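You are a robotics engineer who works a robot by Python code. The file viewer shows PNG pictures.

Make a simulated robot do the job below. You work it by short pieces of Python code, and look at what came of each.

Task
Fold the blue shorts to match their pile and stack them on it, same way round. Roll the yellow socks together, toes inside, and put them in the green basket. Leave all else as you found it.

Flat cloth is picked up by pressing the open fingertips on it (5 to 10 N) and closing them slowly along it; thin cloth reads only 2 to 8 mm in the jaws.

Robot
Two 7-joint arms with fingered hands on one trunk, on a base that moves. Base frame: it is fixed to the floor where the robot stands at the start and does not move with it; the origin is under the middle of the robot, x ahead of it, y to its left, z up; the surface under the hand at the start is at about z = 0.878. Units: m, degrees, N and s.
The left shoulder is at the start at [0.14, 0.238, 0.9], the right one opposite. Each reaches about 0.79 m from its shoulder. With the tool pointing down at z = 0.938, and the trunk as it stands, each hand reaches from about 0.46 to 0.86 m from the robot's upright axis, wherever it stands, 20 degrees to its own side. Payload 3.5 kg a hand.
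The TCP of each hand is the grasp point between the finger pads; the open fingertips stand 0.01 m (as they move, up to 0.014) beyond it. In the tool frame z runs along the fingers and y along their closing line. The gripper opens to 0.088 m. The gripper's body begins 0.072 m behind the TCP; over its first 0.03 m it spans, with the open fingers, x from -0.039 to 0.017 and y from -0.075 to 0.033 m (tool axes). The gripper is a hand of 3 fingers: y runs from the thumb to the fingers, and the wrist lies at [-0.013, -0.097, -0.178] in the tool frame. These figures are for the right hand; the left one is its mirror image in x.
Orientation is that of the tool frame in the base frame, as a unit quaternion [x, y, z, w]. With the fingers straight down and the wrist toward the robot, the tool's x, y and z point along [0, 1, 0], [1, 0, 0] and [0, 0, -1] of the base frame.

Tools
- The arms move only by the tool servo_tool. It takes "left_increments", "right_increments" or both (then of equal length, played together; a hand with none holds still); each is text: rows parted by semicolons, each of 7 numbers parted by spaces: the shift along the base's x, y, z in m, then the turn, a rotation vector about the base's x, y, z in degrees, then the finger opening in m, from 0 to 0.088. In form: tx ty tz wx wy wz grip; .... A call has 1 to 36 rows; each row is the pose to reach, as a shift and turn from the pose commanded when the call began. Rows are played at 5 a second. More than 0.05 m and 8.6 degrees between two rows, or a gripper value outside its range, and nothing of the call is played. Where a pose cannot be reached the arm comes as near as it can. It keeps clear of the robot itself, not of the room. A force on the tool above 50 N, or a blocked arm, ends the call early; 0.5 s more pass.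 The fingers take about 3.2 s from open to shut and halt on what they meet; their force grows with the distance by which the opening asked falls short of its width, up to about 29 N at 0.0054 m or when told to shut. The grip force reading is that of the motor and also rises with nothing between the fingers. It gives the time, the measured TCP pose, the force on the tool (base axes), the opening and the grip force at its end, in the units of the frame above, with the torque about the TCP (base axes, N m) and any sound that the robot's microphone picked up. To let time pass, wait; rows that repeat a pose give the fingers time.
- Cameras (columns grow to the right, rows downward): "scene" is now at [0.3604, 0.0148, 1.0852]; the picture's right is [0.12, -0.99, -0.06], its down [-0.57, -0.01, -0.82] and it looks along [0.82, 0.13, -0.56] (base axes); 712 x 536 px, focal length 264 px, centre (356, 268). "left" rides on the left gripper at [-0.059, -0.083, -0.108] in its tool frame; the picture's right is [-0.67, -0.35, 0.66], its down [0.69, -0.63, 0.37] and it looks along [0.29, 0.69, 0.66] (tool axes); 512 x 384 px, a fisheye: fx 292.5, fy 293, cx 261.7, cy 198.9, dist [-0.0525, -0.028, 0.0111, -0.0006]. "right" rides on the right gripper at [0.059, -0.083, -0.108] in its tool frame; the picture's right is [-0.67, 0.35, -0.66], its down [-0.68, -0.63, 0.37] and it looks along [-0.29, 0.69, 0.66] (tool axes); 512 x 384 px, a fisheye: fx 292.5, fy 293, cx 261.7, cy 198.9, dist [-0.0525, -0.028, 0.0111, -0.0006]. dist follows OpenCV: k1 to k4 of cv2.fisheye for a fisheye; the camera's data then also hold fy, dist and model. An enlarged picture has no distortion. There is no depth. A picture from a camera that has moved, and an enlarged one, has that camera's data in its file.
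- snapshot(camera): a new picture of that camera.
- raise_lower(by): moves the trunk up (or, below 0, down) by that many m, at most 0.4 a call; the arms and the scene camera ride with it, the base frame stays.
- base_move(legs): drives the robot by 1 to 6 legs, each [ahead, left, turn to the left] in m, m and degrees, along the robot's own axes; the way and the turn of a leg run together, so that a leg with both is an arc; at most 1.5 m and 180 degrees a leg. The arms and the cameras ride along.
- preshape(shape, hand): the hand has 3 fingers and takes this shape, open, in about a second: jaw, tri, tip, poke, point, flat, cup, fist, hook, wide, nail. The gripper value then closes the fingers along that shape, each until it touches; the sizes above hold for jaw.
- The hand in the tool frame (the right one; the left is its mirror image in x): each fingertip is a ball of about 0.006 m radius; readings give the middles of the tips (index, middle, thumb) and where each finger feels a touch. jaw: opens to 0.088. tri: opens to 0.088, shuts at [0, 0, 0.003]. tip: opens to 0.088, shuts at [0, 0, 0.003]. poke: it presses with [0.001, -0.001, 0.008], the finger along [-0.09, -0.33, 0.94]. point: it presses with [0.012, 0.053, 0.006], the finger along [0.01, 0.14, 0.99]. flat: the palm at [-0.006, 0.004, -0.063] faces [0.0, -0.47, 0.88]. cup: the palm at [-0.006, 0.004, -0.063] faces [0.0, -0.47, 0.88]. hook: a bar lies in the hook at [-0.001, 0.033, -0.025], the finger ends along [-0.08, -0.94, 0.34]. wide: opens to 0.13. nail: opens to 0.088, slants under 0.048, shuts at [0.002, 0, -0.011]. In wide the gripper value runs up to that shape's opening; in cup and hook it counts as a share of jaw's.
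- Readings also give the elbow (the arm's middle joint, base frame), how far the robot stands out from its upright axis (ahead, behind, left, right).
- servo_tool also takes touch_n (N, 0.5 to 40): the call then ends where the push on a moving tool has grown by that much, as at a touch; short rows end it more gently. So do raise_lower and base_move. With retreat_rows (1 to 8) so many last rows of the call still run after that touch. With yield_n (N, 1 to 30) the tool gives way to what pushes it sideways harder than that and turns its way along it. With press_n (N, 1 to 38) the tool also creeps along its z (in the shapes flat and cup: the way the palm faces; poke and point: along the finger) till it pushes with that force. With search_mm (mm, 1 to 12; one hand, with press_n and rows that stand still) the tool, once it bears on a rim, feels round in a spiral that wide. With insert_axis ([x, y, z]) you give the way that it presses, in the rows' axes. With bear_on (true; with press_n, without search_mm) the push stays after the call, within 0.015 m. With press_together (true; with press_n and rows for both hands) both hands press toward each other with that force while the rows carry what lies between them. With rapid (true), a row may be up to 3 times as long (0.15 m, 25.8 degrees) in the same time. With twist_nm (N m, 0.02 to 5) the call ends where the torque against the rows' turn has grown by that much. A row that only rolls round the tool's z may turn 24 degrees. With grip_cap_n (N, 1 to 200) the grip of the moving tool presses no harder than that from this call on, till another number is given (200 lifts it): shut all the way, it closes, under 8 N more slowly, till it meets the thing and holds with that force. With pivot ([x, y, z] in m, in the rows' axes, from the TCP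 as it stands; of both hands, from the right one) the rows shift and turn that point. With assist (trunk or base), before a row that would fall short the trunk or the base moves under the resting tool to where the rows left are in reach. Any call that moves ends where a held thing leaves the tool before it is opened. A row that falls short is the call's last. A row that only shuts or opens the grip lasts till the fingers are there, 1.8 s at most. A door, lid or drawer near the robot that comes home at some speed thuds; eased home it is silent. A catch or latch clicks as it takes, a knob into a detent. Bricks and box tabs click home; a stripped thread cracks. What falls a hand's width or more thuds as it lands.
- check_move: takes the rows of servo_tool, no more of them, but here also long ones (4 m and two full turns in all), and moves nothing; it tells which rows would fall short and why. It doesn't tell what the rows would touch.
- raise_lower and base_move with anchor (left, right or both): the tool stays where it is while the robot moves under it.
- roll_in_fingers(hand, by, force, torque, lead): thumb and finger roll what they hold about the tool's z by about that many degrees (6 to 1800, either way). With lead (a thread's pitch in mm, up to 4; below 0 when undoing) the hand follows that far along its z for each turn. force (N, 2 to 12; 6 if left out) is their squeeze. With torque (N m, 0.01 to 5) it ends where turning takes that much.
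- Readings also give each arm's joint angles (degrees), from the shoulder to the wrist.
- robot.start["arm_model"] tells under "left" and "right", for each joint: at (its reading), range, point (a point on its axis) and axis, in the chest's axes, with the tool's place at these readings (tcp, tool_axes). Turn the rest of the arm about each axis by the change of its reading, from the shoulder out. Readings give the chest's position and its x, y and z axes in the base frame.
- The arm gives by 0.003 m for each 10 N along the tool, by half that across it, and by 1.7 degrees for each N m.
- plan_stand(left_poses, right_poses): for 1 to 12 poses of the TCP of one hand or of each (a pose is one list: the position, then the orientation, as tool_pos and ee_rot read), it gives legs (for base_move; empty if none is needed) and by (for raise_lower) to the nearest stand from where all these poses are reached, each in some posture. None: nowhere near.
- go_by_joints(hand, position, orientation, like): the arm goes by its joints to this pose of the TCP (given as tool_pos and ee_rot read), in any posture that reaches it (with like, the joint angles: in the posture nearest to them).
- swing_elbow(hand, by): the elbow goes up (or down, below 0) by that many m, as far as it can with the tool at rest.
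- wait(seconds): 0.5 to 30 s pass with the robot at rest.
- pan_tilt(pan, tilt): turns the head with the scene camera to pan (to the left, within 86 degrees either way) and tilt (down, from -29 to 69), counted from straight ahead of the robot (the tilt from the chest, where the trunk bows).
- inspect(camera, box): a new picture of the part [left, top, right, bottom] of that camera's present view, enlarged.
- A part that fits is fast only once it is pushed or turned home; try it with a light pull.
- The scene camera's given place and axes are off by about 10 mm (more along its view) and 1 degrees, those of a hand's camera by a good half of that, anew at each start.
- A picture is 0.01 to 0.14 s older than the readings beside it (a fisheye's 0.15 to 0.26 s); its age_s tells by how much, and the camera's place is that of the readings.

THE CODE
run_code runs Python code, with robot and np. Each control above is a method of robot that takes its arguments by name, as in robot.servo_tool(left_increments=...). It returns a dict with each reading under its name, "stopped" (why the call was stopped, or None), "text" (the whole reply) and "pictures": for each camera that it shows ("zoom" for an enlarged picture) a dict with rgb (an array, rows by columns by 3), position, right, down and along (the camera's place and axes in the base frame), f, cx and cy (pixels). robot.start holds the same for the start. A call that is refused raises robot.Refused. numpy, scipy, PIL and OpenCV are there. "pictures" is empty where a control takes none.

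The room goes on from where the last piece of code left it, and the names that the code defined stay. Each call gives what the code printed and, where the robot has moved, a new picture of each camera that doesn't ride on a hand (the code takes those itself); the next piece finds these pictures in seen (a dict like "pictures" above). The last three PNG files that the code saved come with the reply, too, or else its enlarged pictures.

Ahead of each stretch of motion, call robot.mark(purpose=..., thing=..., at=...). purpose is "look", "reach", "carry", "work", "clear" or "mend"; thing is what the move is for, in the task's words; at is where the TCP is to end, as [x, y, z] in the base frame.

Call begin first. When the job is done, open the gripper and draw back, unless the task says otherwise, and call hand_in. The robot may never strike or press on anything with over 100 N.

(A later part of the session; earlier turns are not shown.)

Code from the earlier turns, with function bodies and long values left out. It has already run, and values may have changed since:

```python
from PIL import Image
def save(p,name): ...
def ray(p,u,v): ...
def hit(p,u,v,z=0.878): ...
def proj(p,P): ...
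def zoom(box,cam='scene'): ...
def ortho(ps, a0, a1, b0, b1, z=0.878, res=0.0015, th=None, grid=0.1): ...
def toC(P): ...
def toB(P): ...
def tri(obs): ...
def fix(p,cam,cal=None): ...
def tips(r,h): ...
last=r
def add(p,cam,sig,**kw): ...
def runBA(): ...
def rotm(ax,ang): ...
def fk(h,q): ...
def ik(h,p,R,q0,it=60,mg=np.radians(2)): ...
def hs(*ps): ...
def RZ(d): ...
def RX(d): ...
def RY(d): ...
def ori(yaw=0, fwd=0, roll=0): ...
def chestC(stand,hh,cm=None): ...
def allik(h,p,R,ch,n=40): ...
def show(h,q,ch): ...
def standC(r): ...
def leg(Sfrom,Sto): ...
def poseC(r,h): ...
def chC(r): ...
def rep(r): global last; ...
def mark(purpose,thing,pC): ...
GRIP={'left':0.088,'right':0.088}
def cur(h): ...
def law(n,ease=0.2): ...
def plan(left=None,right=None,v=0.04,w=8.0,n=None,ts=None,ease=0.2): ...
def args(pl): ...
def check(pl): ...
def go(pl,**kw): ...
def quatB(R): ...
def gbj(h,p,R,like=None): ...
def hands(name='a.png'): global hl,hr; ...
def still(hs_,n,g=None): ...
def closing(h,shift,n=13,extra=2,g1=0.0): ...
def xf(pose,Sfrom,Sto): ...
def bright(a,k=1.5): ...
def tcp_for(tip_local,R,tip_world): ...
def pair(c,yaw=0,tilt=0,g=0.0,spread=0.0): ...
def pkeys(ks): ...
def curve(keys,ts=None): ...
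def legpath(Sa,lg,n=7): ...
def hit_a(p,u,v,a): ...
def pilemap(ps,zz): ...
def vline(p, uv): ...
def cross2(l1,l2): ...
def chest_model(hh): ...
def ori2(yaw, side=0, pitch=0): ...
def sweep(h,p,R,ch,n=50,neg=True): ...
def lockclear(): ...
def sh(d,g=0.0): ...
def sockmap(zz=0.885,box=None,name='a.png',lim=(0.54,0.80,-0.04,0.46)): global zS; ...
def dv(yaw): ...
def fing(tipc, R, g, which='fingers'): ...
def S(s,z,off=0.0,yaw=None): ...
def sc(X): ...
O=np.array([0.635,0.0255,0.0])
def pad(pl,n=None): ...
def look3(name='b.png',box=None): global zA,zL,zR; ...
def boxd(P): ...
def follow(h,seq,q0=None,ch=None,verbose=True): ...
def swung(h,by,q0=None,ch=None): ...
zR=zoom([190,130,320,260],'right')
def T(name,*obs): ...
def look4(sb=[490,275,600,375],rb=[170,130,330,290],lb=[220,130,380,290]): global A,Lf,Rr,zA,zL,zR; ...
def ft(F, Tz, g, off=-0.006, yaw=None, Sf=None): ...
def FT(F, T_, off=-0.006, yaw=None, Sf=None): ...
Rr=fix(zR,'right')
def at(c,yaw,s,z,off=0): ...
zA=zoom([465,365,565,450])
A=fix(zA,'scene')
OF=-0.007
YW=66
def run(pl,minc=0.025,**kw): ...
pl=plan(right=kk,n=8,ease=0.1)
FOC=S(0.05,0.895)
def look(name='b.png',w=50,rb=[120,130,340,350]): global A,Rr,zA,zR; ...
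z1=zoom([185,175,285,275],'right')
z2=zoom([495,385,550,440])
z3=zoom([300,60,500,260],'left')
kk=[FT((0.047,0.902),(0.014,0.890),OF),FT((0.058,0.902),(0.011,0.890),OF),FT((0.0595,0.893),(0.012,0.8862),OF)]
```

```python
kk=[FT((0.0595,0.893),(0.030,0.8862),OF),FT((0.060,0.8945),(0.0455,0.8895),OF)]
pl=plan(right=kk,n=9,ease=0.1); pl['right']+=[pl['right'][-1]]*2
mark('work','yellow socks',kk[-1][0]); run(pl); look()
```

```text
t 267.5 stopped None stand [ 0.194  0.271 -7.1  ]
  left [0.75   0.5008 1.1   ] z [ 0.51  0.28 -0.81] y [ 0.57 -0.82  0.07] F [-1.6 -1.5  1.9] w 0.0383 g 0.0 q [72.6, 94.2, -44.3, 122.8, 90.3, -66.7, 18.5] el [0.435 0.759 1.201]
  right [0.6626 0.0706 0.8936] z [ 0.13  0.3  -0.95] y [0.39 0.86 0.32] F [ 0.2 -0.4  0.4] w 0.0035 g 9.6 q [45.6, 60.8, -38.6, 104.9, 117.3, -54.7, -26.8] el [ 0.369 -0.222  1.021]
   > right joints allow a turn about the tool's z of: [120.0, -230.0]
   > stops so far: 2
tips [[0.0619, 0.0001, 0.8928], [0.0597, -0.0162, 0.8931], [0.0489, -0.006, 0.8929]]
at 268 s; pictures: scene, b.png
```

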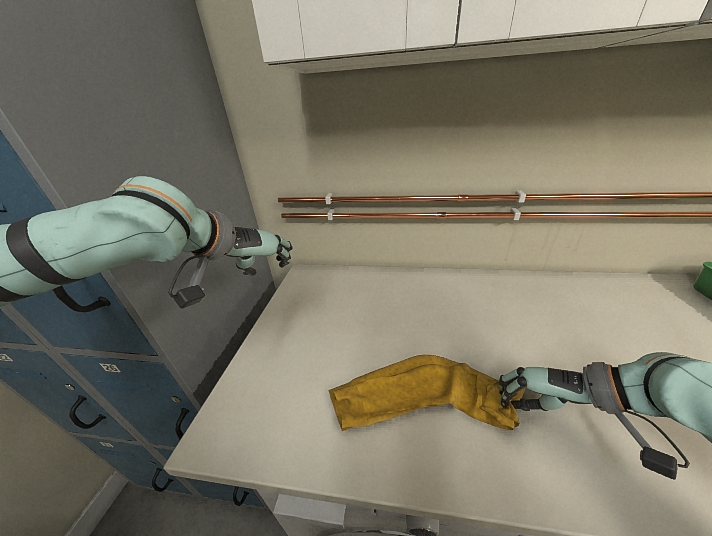

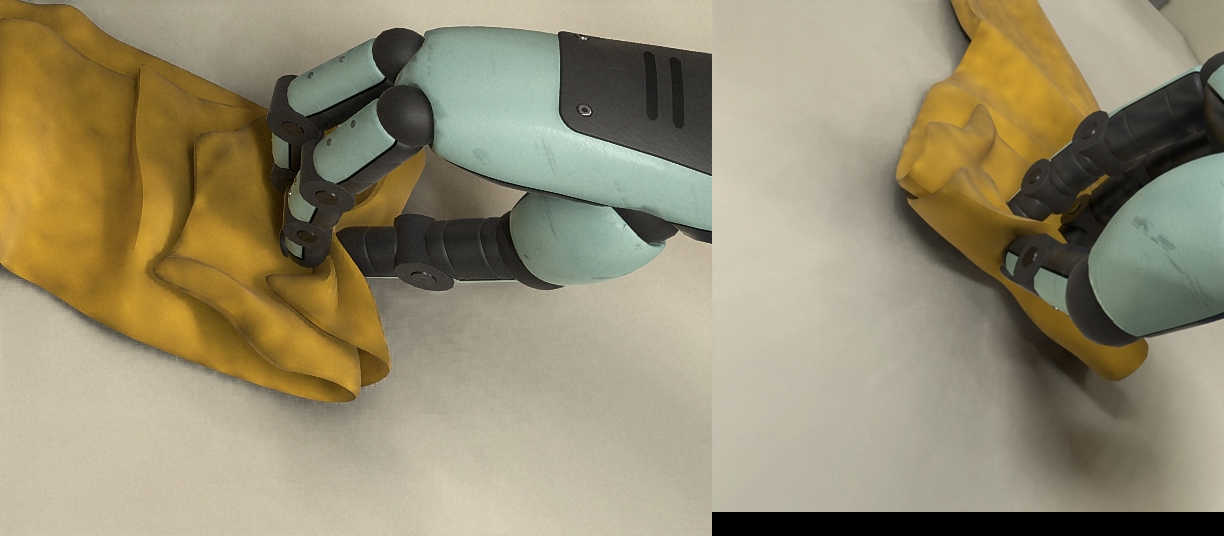

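```python
GRIP['right']=0.0
kk=[(S(0.056,0.906,OF),ori2(YW,0,5),0.0),(S(0.066,0.920,OF),ori2(YW,0,-25),0.0)]
mark('work','yellow socks',kk[-1][0]); run(plan(right=kk,w=7)); FOC=S(0.07,0.9); look()
```

```text
t 269.6 stopped None stand [ 0.194  0.271 -7.1  ]
  left [0.75   0.5011 1.0999] z [ 0.51  0.28 -0.81] y [ 0.57 -0.82  0.07] F [-1.5 -1.5  1.8] w 0.0383 g 0.0 q [72.6, 94.3, -44.3, 122.9, 90.3, -66.7, 18.6] el [0.435 0.759 1.201]
  right [0.6687 0.083  0.9202] z [-0.17 -0.39 -0.91] y [ 0.37  0.83 -0.42] F [-1.4 -1.5  1.1] w 0.0 g 29.3 q [83.5, 51.6, -67.3, 96.9, 116.8, -93.5, 16.9] el [ 0.484 -0.15   1.124]
   > right joints allow a turn about the tool's z of: [140.0, -60.0]
   > stops so far: 2
tips [[0.0718, -0.0008, 0.913], [0.0705, -0.0125, 0.9153], [0.0626, -0.0052, 0.9212]]
at 270 s; pictures: scene, b.png
```

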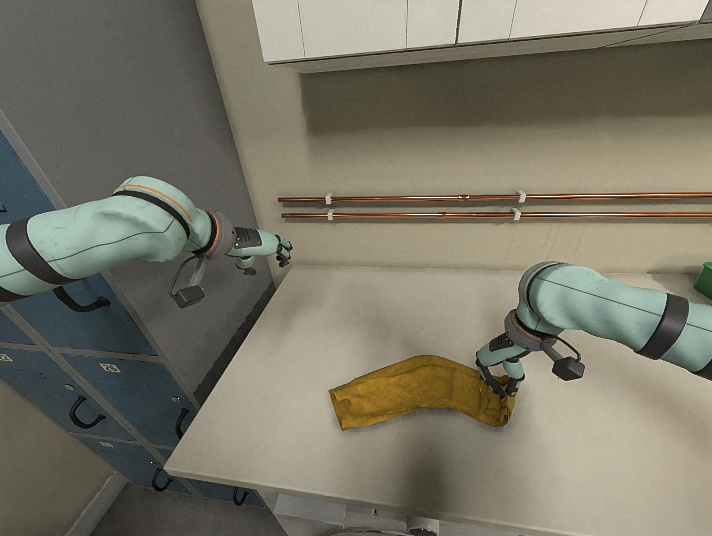

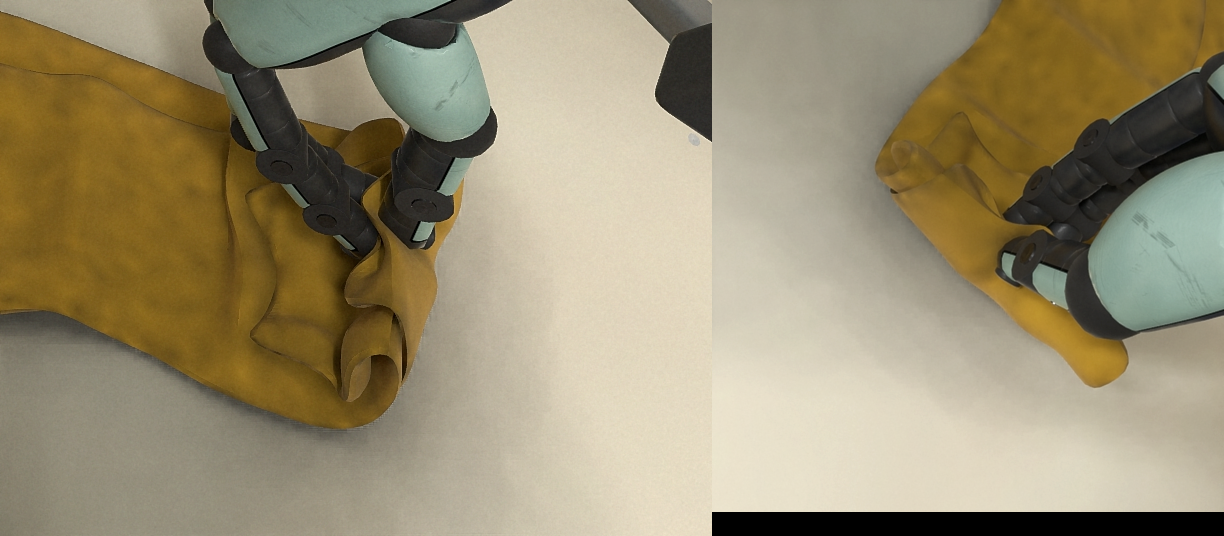

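```python
kk=[(S(0.085,0.931,OF),ori2(YW,0,-25),0.0),(S(0.110,0.930,OF),ori2(YW,0,-36),0.0)]
mark('work','yellow socks',kk[-1][0]); run(plan(right=kk,n=6)); FOC=S(0.09,0.9); look()
```

```text
t 271.3 stopped None stand [ 0.194  0.271 -7.1  ]
  left [0.7501 0.5013 1.0999] z [ 0.51  0.28 -0.81] y [ 0.57 -0.82  0.07] F [-1.2 -1.4  1.9] w 0.0383 g 0.0 q [72.6, 94.3, -44.2, 122.9, 90.3, -66.7, 18.6] el [0.435 0.759 1.201]
  right [0.6864 0.1233 0.9299] z [-0.24 -0.54 -0.81] y [ 0.32  0.74 -0.59] F [-1.6 -0.6  1.6] w 0.0003 g 28.8 q [93.4, 38.4, -75.0, 82.8, 123.9, -104.3, 22.8] el [ 0.524 -0.08   1.145]
   > right joints allow a turn about the tool's z of: [130.0, -50.0]
   > stops so far: 2
tips [[0.1138, -0.0007, 0.9218], [0.1127, -0.013, 0.9247], [0.1069, -0.005, 0.9316]]
at 271 s; pictures: scene, b.png
```

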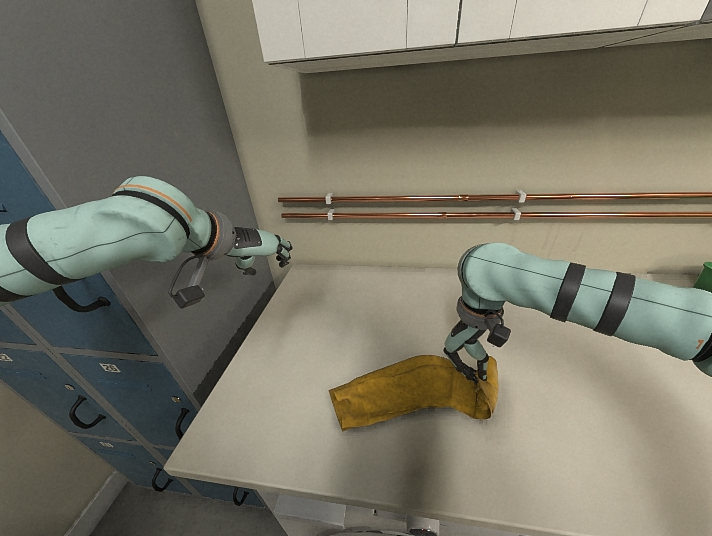

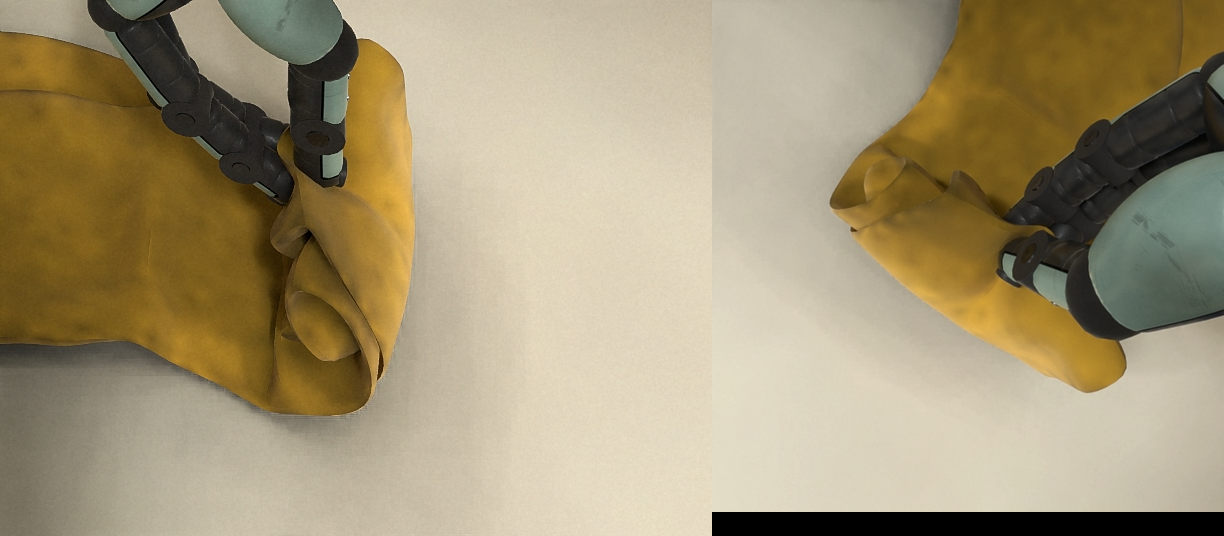

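```python
kk=[(S(0.119,0.920,OF),ori2(YW,0,-50),0.0),(S(0.120,0.909,OF),ori2(YW,0,-59),0.0)]
mark('work','yellow socks',kk[-1][0]); run(plan(right=kk,n=6)); FOC=S(0.11,0.9); look()
for nm,uv,z in ():
    pass
```

```text
t 273.5 stopped None stand [ 0.194  0.271 -7.1  ]
  left [0.7501 0.5015 1.0998] z [ 0.51  0.28 -0.81] y [ 0.57 -0.82  0.07] F [-1.3 -1.5  1.8] w 0.0383 g 0.1 q [72.6, 94.3, -44.2, 122.9, 90.3, -66.6, 18.5] el [0.435 0.759 1.201]
  right [0.6896 0.1319 0.9086] z [-0.34 -0.78 -0.52] y [ 0.21  0.47 -0.86] F [-1.7 -0.9  2.2] w 0.0003 g 29.2 q [99.6, 20.5, -88.4, 60.5, 135.0, -121.6, 27.7] el [0.545 0.017 1.143]
   > right joints allow a turn about the tool's z of: [90.0, -30.0]
   > stops so far: 2
tips [[0.1196, -0.0002, 0.8997], [0.1198, -0.0125, 0.9028], [0.117, -0.0044, 0.9115]]
at 274 s; pictures: scene, b.png
```

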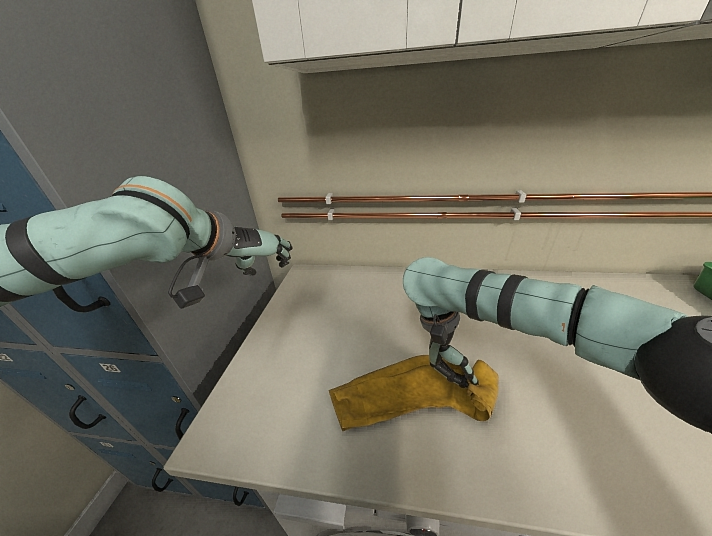

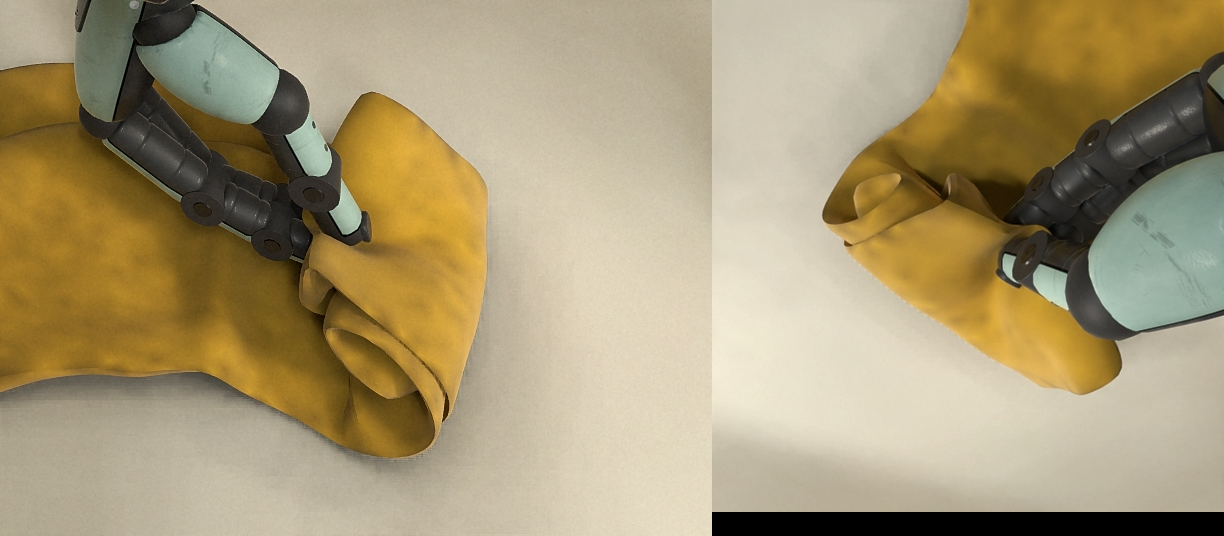

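```python
kk=[FT((0.131,0.8925),(0.116,0.912),OF),FT((0.155,0.896),(0.117,0.903),OF),FT((0.152,0.908),(0.117,0.900),OF)]
mark('work','yellow socks',kk[-1][0]); run(plan(right=kk,n=12,ease=0.1)); FOC=S(0.11,0.9); look()
```

```text
t 276.4 stopped None stand [ 0.194  0.271 -7.1  ]
  left [0.7501 0.5011 1.0999] z [ 0.51  0.28 -0.81] y [ 0.57 -0.82  0.07] F [-1.2 -1.5  1.8] w 0.0383 g 0.0 q [72.6, 94.2, -44.3, 122.8, 90.3, -66.6, 18.5] el [0.435 0.759 1.201]
  right [0.696  0.1443 0.9063] z [ 0.08  0.2  -0.98] y [0.4  0.89 0.22] F [ 0.  -0.9  0.6] w 0.024 g 0.1 q [60.7, 50.5, -48.4, 99.9, 105.6, -59.1, -8.7] el [ 0.44  -0.175  1.032]
   > right joints allow a turn about the tool's z of: [110.0, -230.0]
   > stops so far: 2
tips [[0.1516, -0.0033, 0.9074], [0.1516, -0.0163, 0.9067], [0.1162, -0.0073, 0.9004]]
at 276 s; pictures: scene, b.png
```

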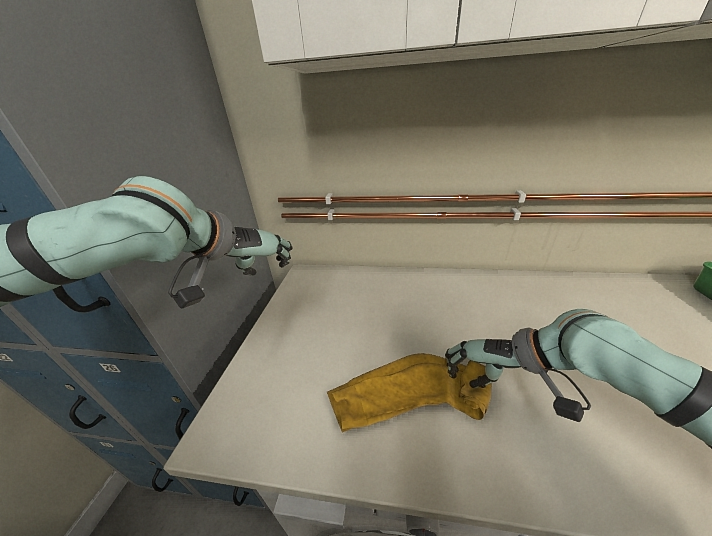

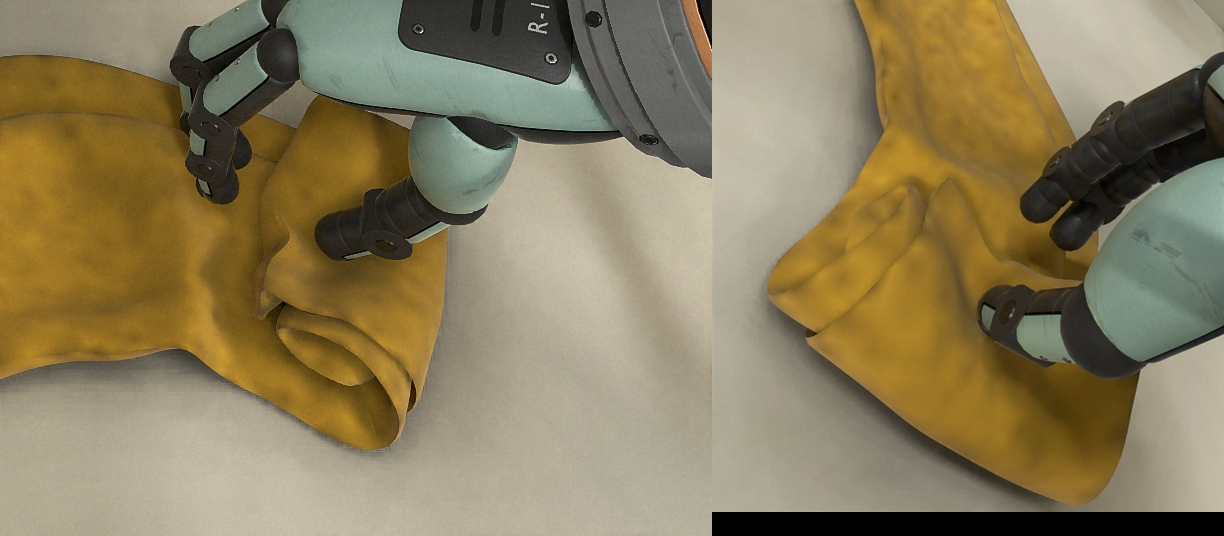

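```python
for nm,uv,z in (('front mid',(260,225),0.892),('rear mid',(446,290),0.892),('rear near',(400,425),0.888),('front near',(277,325),0.892),('front far',(312,105),0.892)):
    print(nm,sc(toC(hit(A,*uv,z=z))))
kk=[FT((0.1325,0.907),(0.1165,0.900),OF),FT((0.130,0.8975),(0.1135,0.904),OF)]
mark('work','yellow socks',kk[-1][0]); run(plan(right=kk,n=9,ease=0.1)); look()
```

```text
front mid [ 0.1381 -0.0065  0.892 ]
rear mid [ 0.0855 -0.0116  0.892 ]
rear near [0.0895 0.0343 0.888 ]
front near [0.1259 0.0241 0.892 ]
front far [ 0.1342 -0.0599  0.892 ]
t 278.4 stopped stopped in row 9 (right hand): the held thing left the tool; the commanded pose is now the measured one stand [ 0.194  0.271 -7.1  ]
  left [0.7502 0.5016 1.0997] z [ 0.51  0.28 -0.81] y [ 0.57 -0.82  0.07] F [-1.4 -1.5  2. ] w 0.0383 g 0.0 q [72.6, 94.3, -44.3, 122.9, 90.3, -66.7, 18.6] el [0.435 0.759 1.201]
  right [0.691  0.1347 0.903 ] z [-0.12 -0.28 -0.95] y [ 0.39  0.87 -0.3 ] F [-1.5 -0.8  0.8] w 0.0049 g 0.0 q [81.4, 44.8, -65.7, 91.9, 110.7, -85.3, 13.9] el [ 0.499 -0.126  1.101]
   > right joints allow a turn about the tool's z of: [140.0, -70.0]
   > stops so far: 2
   > stopped in row 9 (right hand): the held thing left the tool; the commanded pose is now the measured one
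tips [[0.1296, -0.0023, 0.8976], [0.1302, -0.0175, 0.8976], [0.1127, -0.0079, 0.9041]]
at 279 s; pictures: scene, b.png
```

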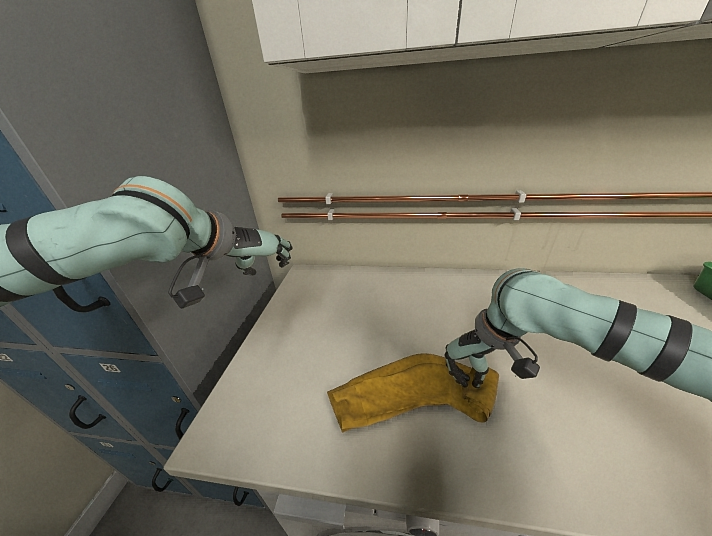

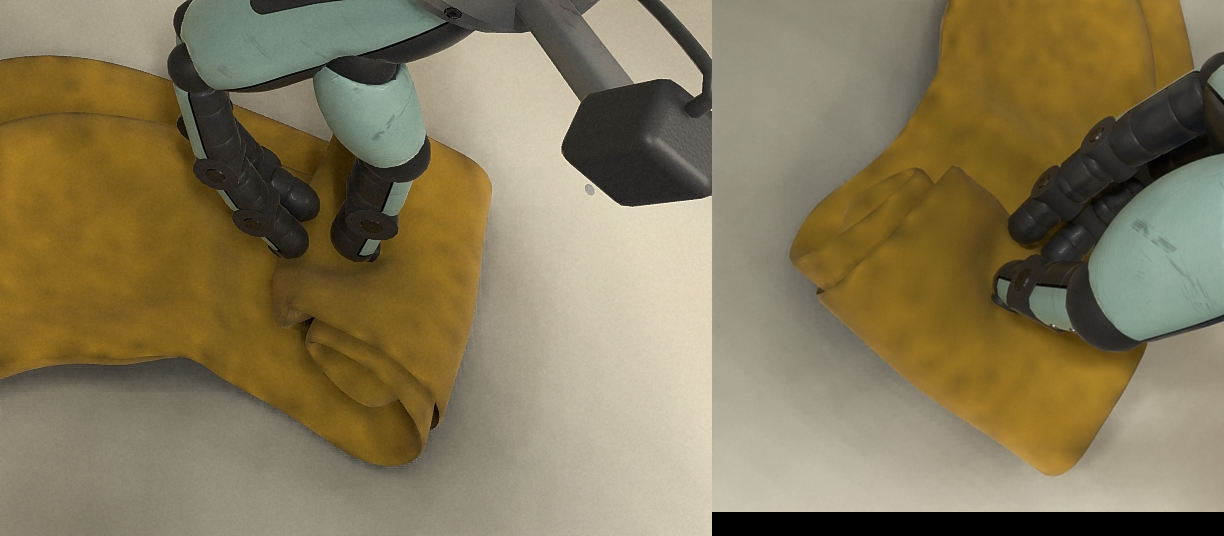

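```python
z1=zoom([175,160,295,280],'right'); z2=zoom([450,365,510,425])
Image.fromarray(bright(np.array(hs(z1,z2)),1.5)).save('a.png')
for nm,uv,z in (('front near lobe',(273,290),0.895),('front far',(330,140),0.892),('rear mid',(478,280),0.892),('rear near',(422,440),0.888),('rear far',(490,185),0.892)):
    print(nm,sc(toC(hit(A,*uv,z=z))))
```

```text
front near lobe [0.1296 0.0154 0.895 ]
front far [ 0.1263 -0.049   0.892 ]
rear mid [ 0.0781 -0.0199  0.892 ]
rear near [0.0837 0.0355 0.888 ]
rear far [ 0.0797 -0.0561  0.892 ]
at 282 s; pictures: a.png
```

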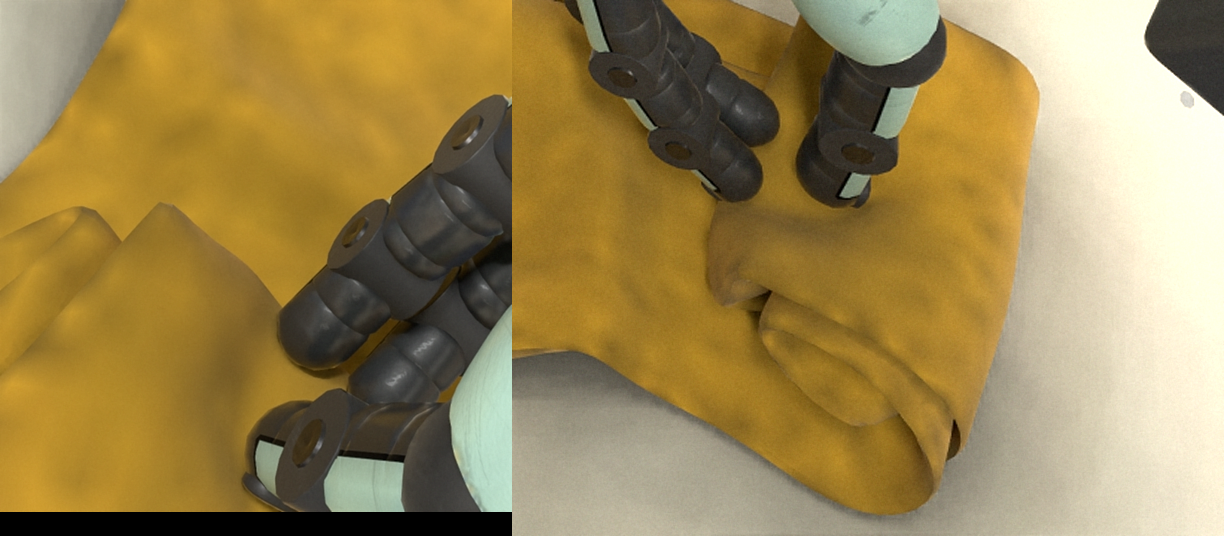

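```python
kk=[FT((0.1235,0.8965),(0.1075,0.905),OF),FT((0.1235,0.8938),(0.101,0.909),OF),FT((0.1235,0.8938),(0.076,0.909),OF),FT((0.1235,0.8942),(0.063,0.898),OF),FT((0.1235,0.8945),(0.064,0.888),OF)]
mark('work','yellow socks',kk[-1][0]); run(plan(right=kk,n=14,ease=0.1)); look()
```

```text
t 285.9 stopped None stand [ 0.194  0.271 -7.1  ]
  left [0.75   0.5009 1.1   ] z [ 0.51  0.28 -0.81] y [ 0.57 -0.82  0.07] F [-1.3 -0.6  1.6] w 0.0383 g 0.1 q [72.6, 94.2, -44.3, 122.9, 90.3, -66.7, 18.5] el [0.435 0.759 1.201]
  right [0.6796 0.1082 0.8934] z [ 0.04  0.1  -0.99] y [0.41 0.91 0.11] F [-0.6  0.   0.5] w 0.0467 g 0.0 q [61.1, 55.8, -50.9, 102.6, 106.7, -62.5, -6.7] el [ 0.427 -0.193  1.048]
   > right joints allow a turn about the tool's z of: [110.0, -240.0]
   > stops so far: 2
tips [[0.124, -0.0024, 0.8933], [0.1237, -0.0171, 0.8941], [0.0635, -0.0071, 0.888]]
at 286 s; pictures: scene, b.png
```

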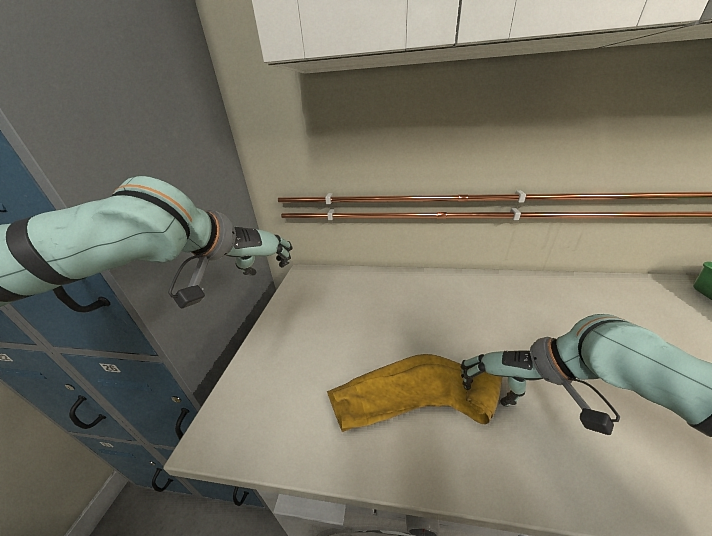

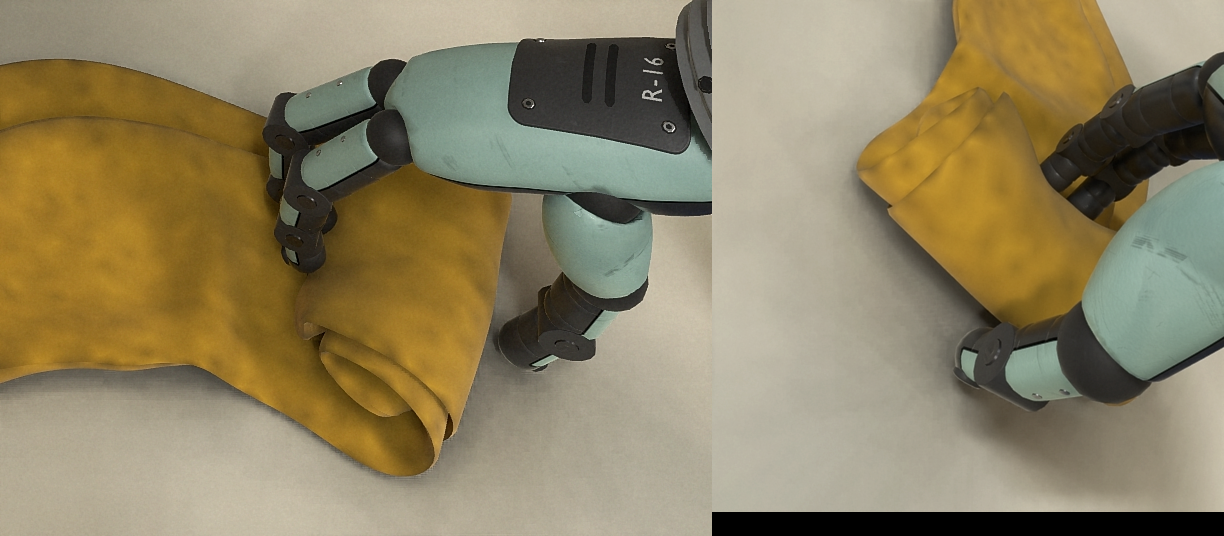

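```python
OF=-0.008
kk=[FT((0.1225,0.909),(0.066,0.888),OF),FT((0.108,0.914),(0.066,0.888),OF),FT((0.1045,0.902),(0.069,0.8868),OF)]
mark('work','yellow socks',kk[-1][0]); run(plan(right=kk,n=8,ease=0.1)); FOC=S(0.10,0.9); look('a.png')
kk=[FT((0.105,0.9015),(0.081,0.889),OF),FT((0.107,0.906),(0.092,0.899),OF)]
pl=plan(right=kk,n=7,ease=0.1); pl['right']+=[pl['right'][-1]]; run(pl); look()
```

```text
t 288.0 stopped None stand [ 0.194  0.271 -7.1  ]
  left [0.75   0.5009 1.1   ] z [ 0.51  0.28 -0.81] y [ 0.57 -0.82  0.07] F [-1.4 -0.6  1.8] w 0.0383 g 0.1 q [72.6, 94.2, -44.3, 122.8, 90.3, -66.7, 18.5] el [0.435 0.759 1.201]
  right [0.6771 0.1004 0.8965] z [ 0.16  0.36 -0.92] y [0.37 0.84 0.4 ] F [-0.7  1.   0.2] w 0.0257 g 0.0 q [46.5, 56.0, -39.0, 103.1, 115.0, -51.2, -28.2] el [ 0.382 -0.207  1.006]
   > right_touch: [-, -, [0.0034, -0.023, 0.0103]]
   > right joints allow a turn about the tool's z of: [20.0, -220.0]
   > stops so far: 2
tips [[0.1052, -0.0027, 0.9016], [0.1048, -0.0171, 0.901], [0.0673, -0.0084, 0.8849]]
t 290.1 stopped None stand [ 0.194  0.271 -7.1  ]
  left [0.75   0.5009 1.1   ] z [ 0.51  0.28 -0.81] y [ 0.57 -0.82  0.07] F [-1.4 -0.6  1.8] w 0.0383 g 0.1 q [72.6, 94.2, -44.3, 122.8, 90.3, -66.7, 18.5] el [0.435 0.759 1.201]
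  right [0.6825 0.113  0.9036] z [ 0.17  0.39 -0.91] y [0.37 0.83 0.42] F [-0.3 -0.7 -0.1] w 0.0084 g 24.1 q [47.6, 54.5, -39.2, 102.7, 114.4, -50.4, -27.2] el [ 0.389 -0.201  1.004]
   > right joints allow a turn about the tool's z of: [20.0, -220.0]
   > stops so far: 2
tips [[0.1082, -0.0027, 0.9043], [0.1109, -0.0163, 0.9054], [0.0947, -0.0078, 0.9018]]
at 290 s; pictures: scene, a.png, b.png
```

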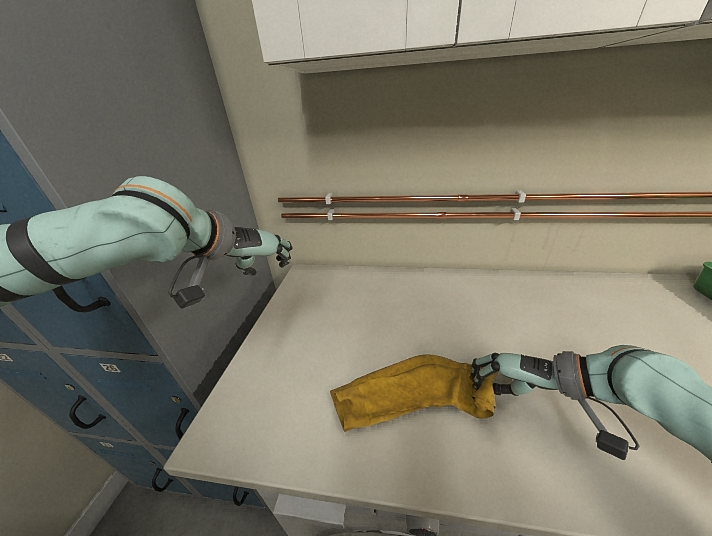

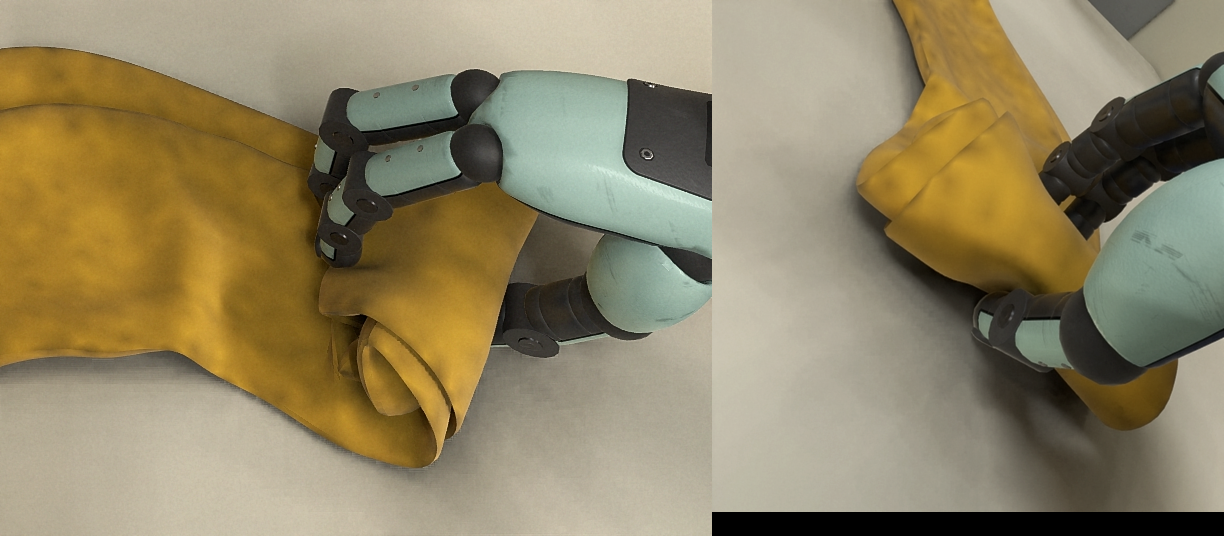

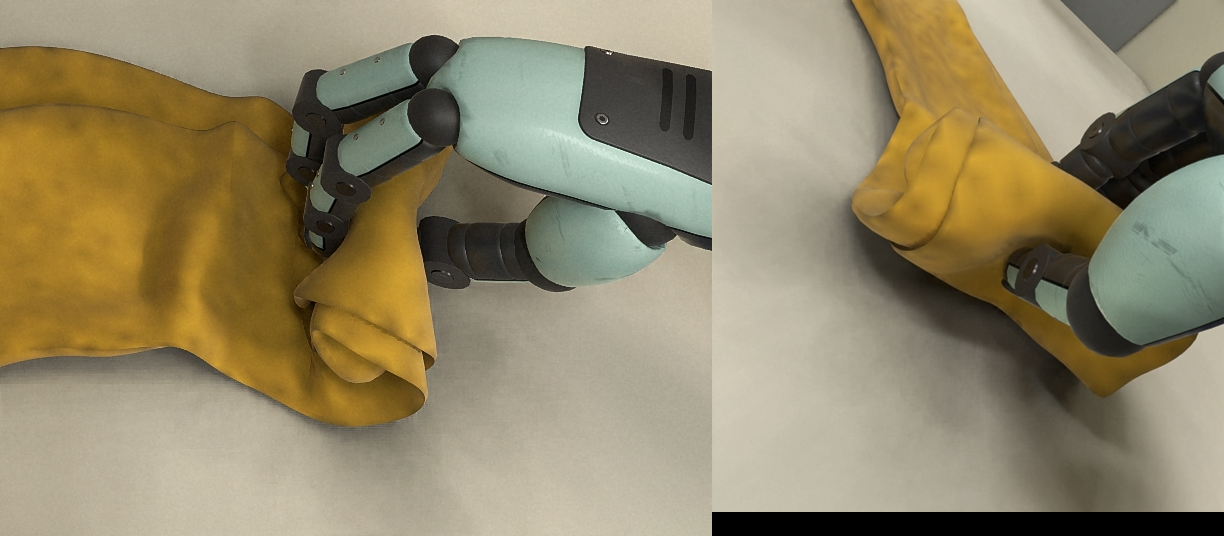

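```python
GRIP['right']=0.003
kk=[(S(0.104,0.916,OF),ori2(68,0,-5),0.003),(S(0.117,0.918,OF-0.001),ori2(71,0,-36),0.003),(S(0.132,0.909,OF-0.002),ori2(74,0,-61),0.003)]
mark('work','yellow socks',kk[-1][0]); run(plan(right=kk,w=7.5)); FOC=S(0.13,0.9); look()
```

```text
t 294.1 stopped None stand [ 0.194  0.271 -7.1  ]
  left [0.7501 0.5015 1.0998] z [ 0.51  0.28 -0.81] y [ 0.57 -0.82  0.07] F [-1.  -0.5  1.8] w 0.0383 g 0.1 q [72.6, 94.3, -44.2, 122.9, 90.3, -66.6, 18.5] el [0.435 0.759 1.201]
  right [0.6982 0.1415 0.9095] z [-0.24 -0.84 -0.49] y [ 0.13  0.47 -0.87] F [-2.3 -1.9  2.5] w 0.0024 g 0.5 q [100.7, 16.8, -89.7, 57.3, 133.6, -122.3, 20.4] el [0.545 0.038 1.143]
   > right joints allow a turn about the tool's z of: [90.0, -30.0]
   > stops so far: 2
tips [[0.1309, -0.0054, 0.9003], [0.1342, -0.0191, 0.8994], [0.1239, -0.0107, 0.9162]]
at 295 s; pictures: scene, b.png
```

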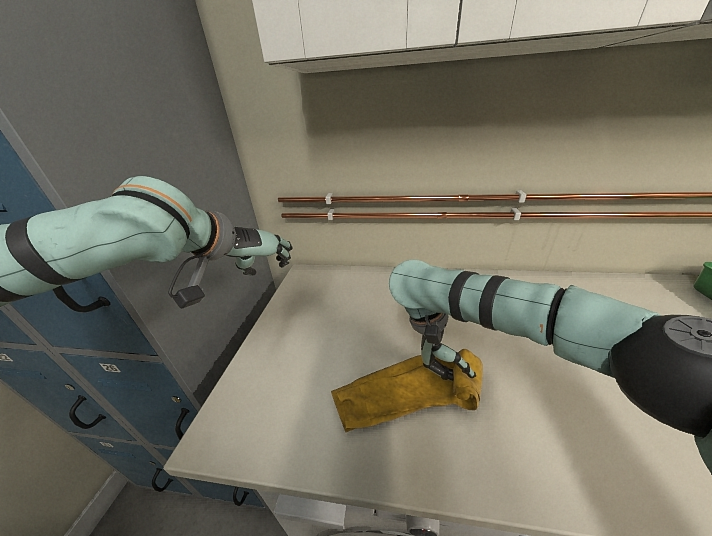

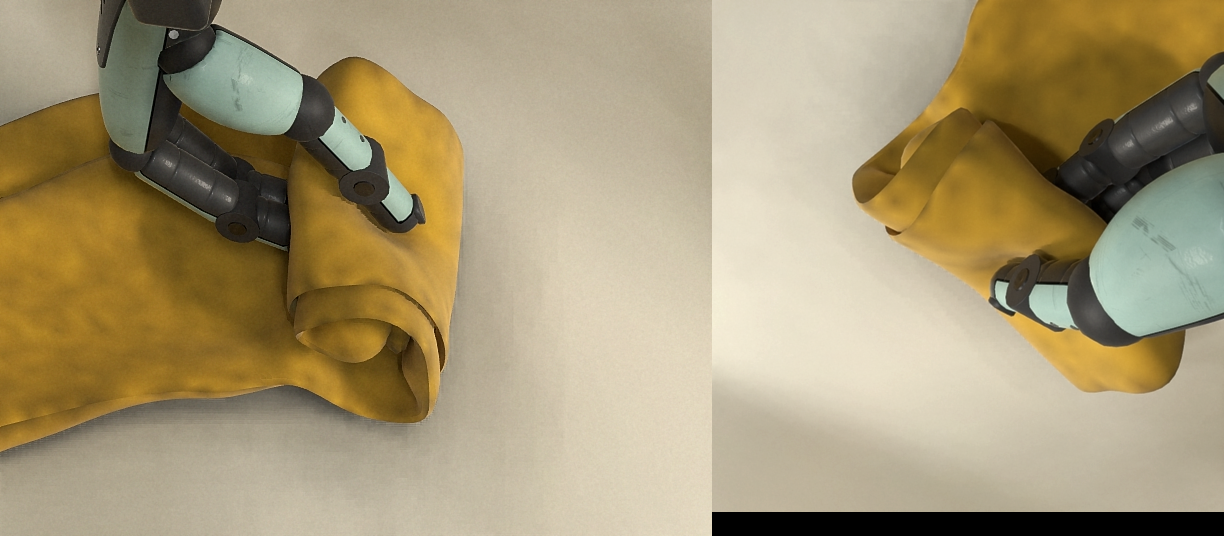

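```python
def frame(C,yaw):
    global O,YW
    O=np.array([C[0],C[1],0.0]); YW=yaw
frame((0.699,0.143),76)
for nm,uv,z in (('front mid',(289,230),0.905),('rear mid',(462,230),0.897),('rear near',(440,380),0.895),('near bottom',(400,422),0.881),('far top',(352,57),0.915)):
    print(nm,sc(toC(hit(A,*uv,z=z))))
kk=[FT((0.012,0.8925),(-0.009,0.917),0),FT((0.040,0.894),(-0.003,0.912),0),FT((0.048,0.908),(0.001,0.905),0),FT((0.036,0.917),(0.002,0.904),0)]
mark('work','yellow socks',kk[-1][0]); run(plan(right=kk,w=8,ease=0.1)); FOC=S(0.005,0.9); look()
```

```text
front mid [0.0189 0.0083 0.905 ]
rear mid [-0.0315 -0.0155  0.897 ]
rear near [-0.0261  0.0365  0.895 ]
near bottom [-0.018   0.0442  0.881 ]
far top [ 0.0057 -0.0581  0.915 ]
t 298.1 stopped None stand [ 0.194  0.271 -7.1  ]
  left [0.7501 0.5011 1.1   ] z [ 0.51  0.28 -0.81] y [ 0.57 -0.82  0.07] F [-1.5 -0.8  1.8] w 0.0383 g 0.0 q [72.6, 94.3, -44.3, 122.9, 90.3, -66.6, 18.5] el [0.435 0.759 1.201]
  right [0.7027 0.16   0.912 ] z [ 0.08  0.34 -0.94] y [0.23 0.91 0.35] F [-0.3  1.1 -0.1] w 0.0159 g 5.4 q [57.7, 44.9, -42.4, 92.3, 119.2, -63.1, -27.9] el [ 0.442 -0.157  1.008]
   > right joints allow a turn about the tool's z of: [130.0, -220.0]
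   > stops so far: 2
tips [[0.0288, 0.0057, 0.9151], [0.03, -0.0089, 0.9146], [0.012, 0.0006, 0.9112]]
at 299 s; pictures: scene, b.png
```

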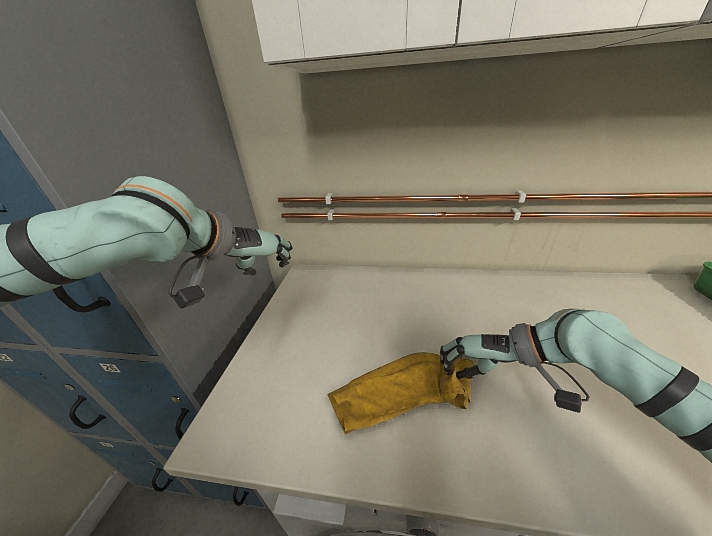

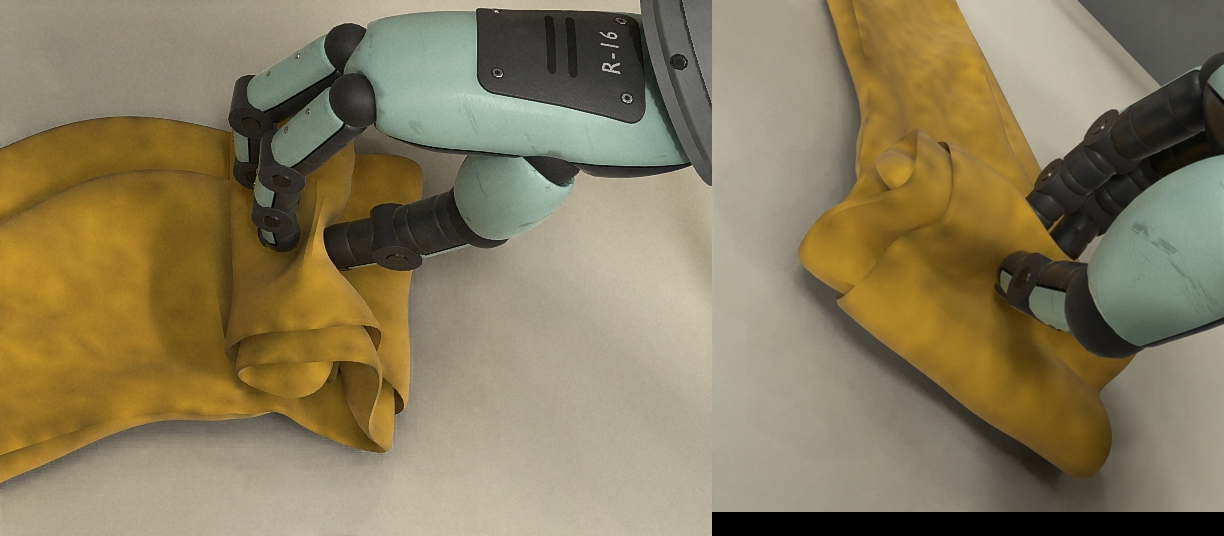

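```python
print([l for l in last['text'].split('\n') if not l.startswith('left')][:16])
kk=[FT((0.028,0.908),(0.000,0.912),0),FT((0.027,0.904),(-0.022,0.912),0),FT((0.027,0.904),(-0.037,0.899),0),FT((0.027,0.904),(-0.035,0.888),0)]
mark('work','yellow socks',kk[-1][0]); run(plan(right=kk,n=13,ease=0.1)); look()
```

```text
['t: 298.1', 'right_tool_pos: [0.6603, 0.2888, 0.912]', 'right_ee_rot: [0.029, 0.983, 0.18, 0.004]', 'right_force: [-0.5, 1.0, -0.1]', 'right_moment: [-0.01, -0.01, -0.07]', 'right_width: 0.0159', 'right_gripper_force: 5.4', 'right_shape: jaw', 'right_fingertips: [[0.0052, 0.0118, 0.0012], [-0.0094, 0.0128, 0.002], [0.0001, -0.0053, -0.0011]]', 'right_joint angles: [57.7, 44.9, -42.4, 92.3, 119.2, -63.1, -27.9]', 'right_elbow: [0.464, -0.071, 1.008]', "right joints allow a turn about the tool's z of: [130.0, -220.0]", 'trunk travel left (down, up): [-0.209, 0.245]', 'robot x, y, heading: [0.1398, 0.3022, 3.7]', 'stands out: [0.57, 0.26, 0.58, 0.47]', 'chest position: [0.1576, 0.3044, 1.1334]']
t 301.7 stopped None stand [ 0.194  0.271 -7.1  ]
  left [0.7501 0.5011 1.1   ] z [ 0.51  0.28 -0.81] y [ 0.57 -0.82  0.07] F [-1.5 -0.9  1.8] w 0.0383 g 0.0 q [72.6, 94.3, -44.3, 122.9, 90.3, -66.6, 18.5] el [0.435 0.759 1.201]
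  right [0.698  0.1392 0.8981] z [ 0.06  0.24 -0.97] y [0.23 0.94 0.25] F [-0.7  0.7 -0.3] w 0.051 g 0.0 q [59.5, 47.5, -45.5, 92.5, 118.5, -66.1, -25.3] el [ 0.443 -0.165  1.021]
   > right joints allow a turn about the tool's z of: [130.0, -220.0]
   > stops so far: 2
tips [[0.0282, 0.0053, 0.9033], [0.028, -0.0093, 0.9029], [-0.0343, -0.0, 0.8875]]
at 302 s; pictures: scene, b.png
```

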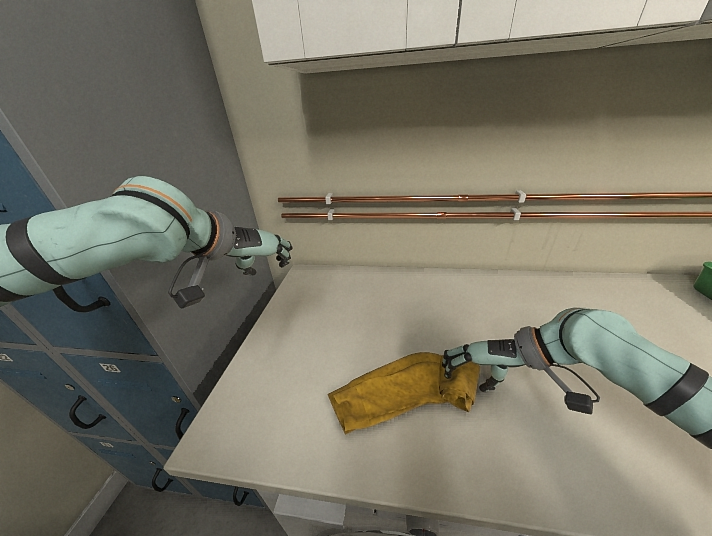

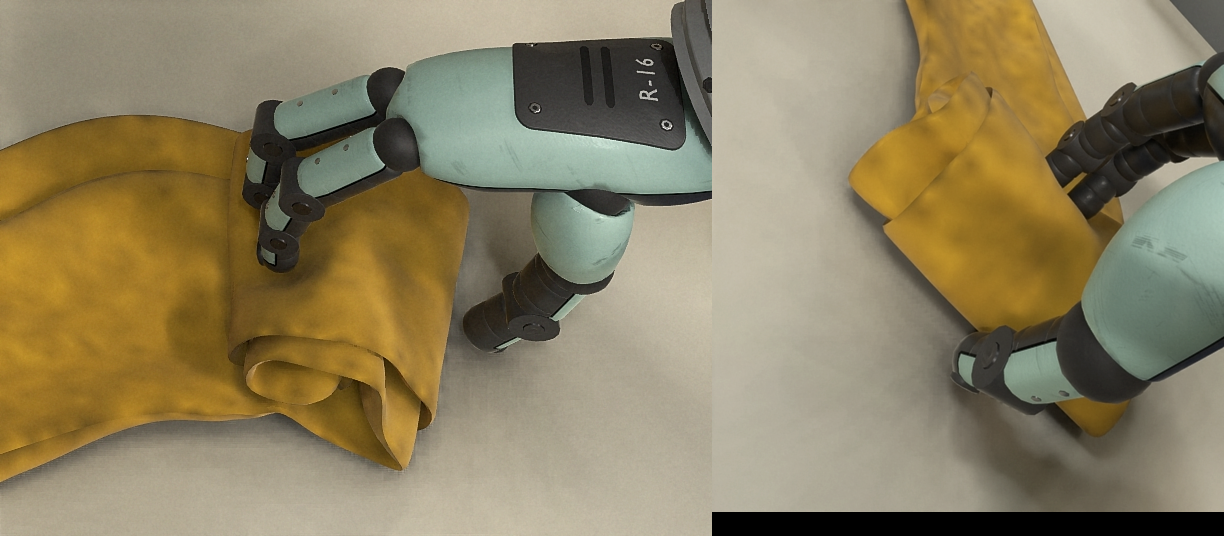

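```python
kk=[FT((0.025,0.9035),(-0.018,0.887),-0.003),FT((0.022,0.904),(-0.004,0.891),-0.003),FT((0.022,0.907),(0.006,0.900),-0.003)]
pl=plan(right=kk,n=11,ease=0.1); pl['right']+=[pl['right'][-1]]
mark('work','yellow socks',kk[-1][0]); run(pl); look('a.png')
```

```text
t 304.7 stopped None stand [ 0.194  0.271 -7.1  ]
  left [0.7501 0.5011 1.1   ] z [ 0.51  0.28 -0.81] y [ 0.57 -0.82  0.07] F [-1.9 -0.7  2.1] w 0.0383 g 0.0 q [72.7, 94.3, -44.2, 122.9, 90.5, -66.7, 18.5] el [0.435 0.759 1.2  ]
  right [0.705  0.1544 0.9053] z [ 0.1   0.39 -0.91] y [0.23 0.89 0.4 ] F [ 0.2  0.5 -0.9] w 0.0108 g 28.8 q [55.7, 45.2, -41.6, 91.4, 121.8, -60.9, -33.5] el [ 0.436 -0.16   1.   ]
   > right joints allow a turn about the tool's z of: [130.0, -210.0]
   > stops so far: 2
tips [[0.0258, 0.0016, 0.9076], [0.0237, -0.0121, 0.9068], [0.0062, -0.0019, 0.9027]]
at 305 s; pictures: scene, a.png
```

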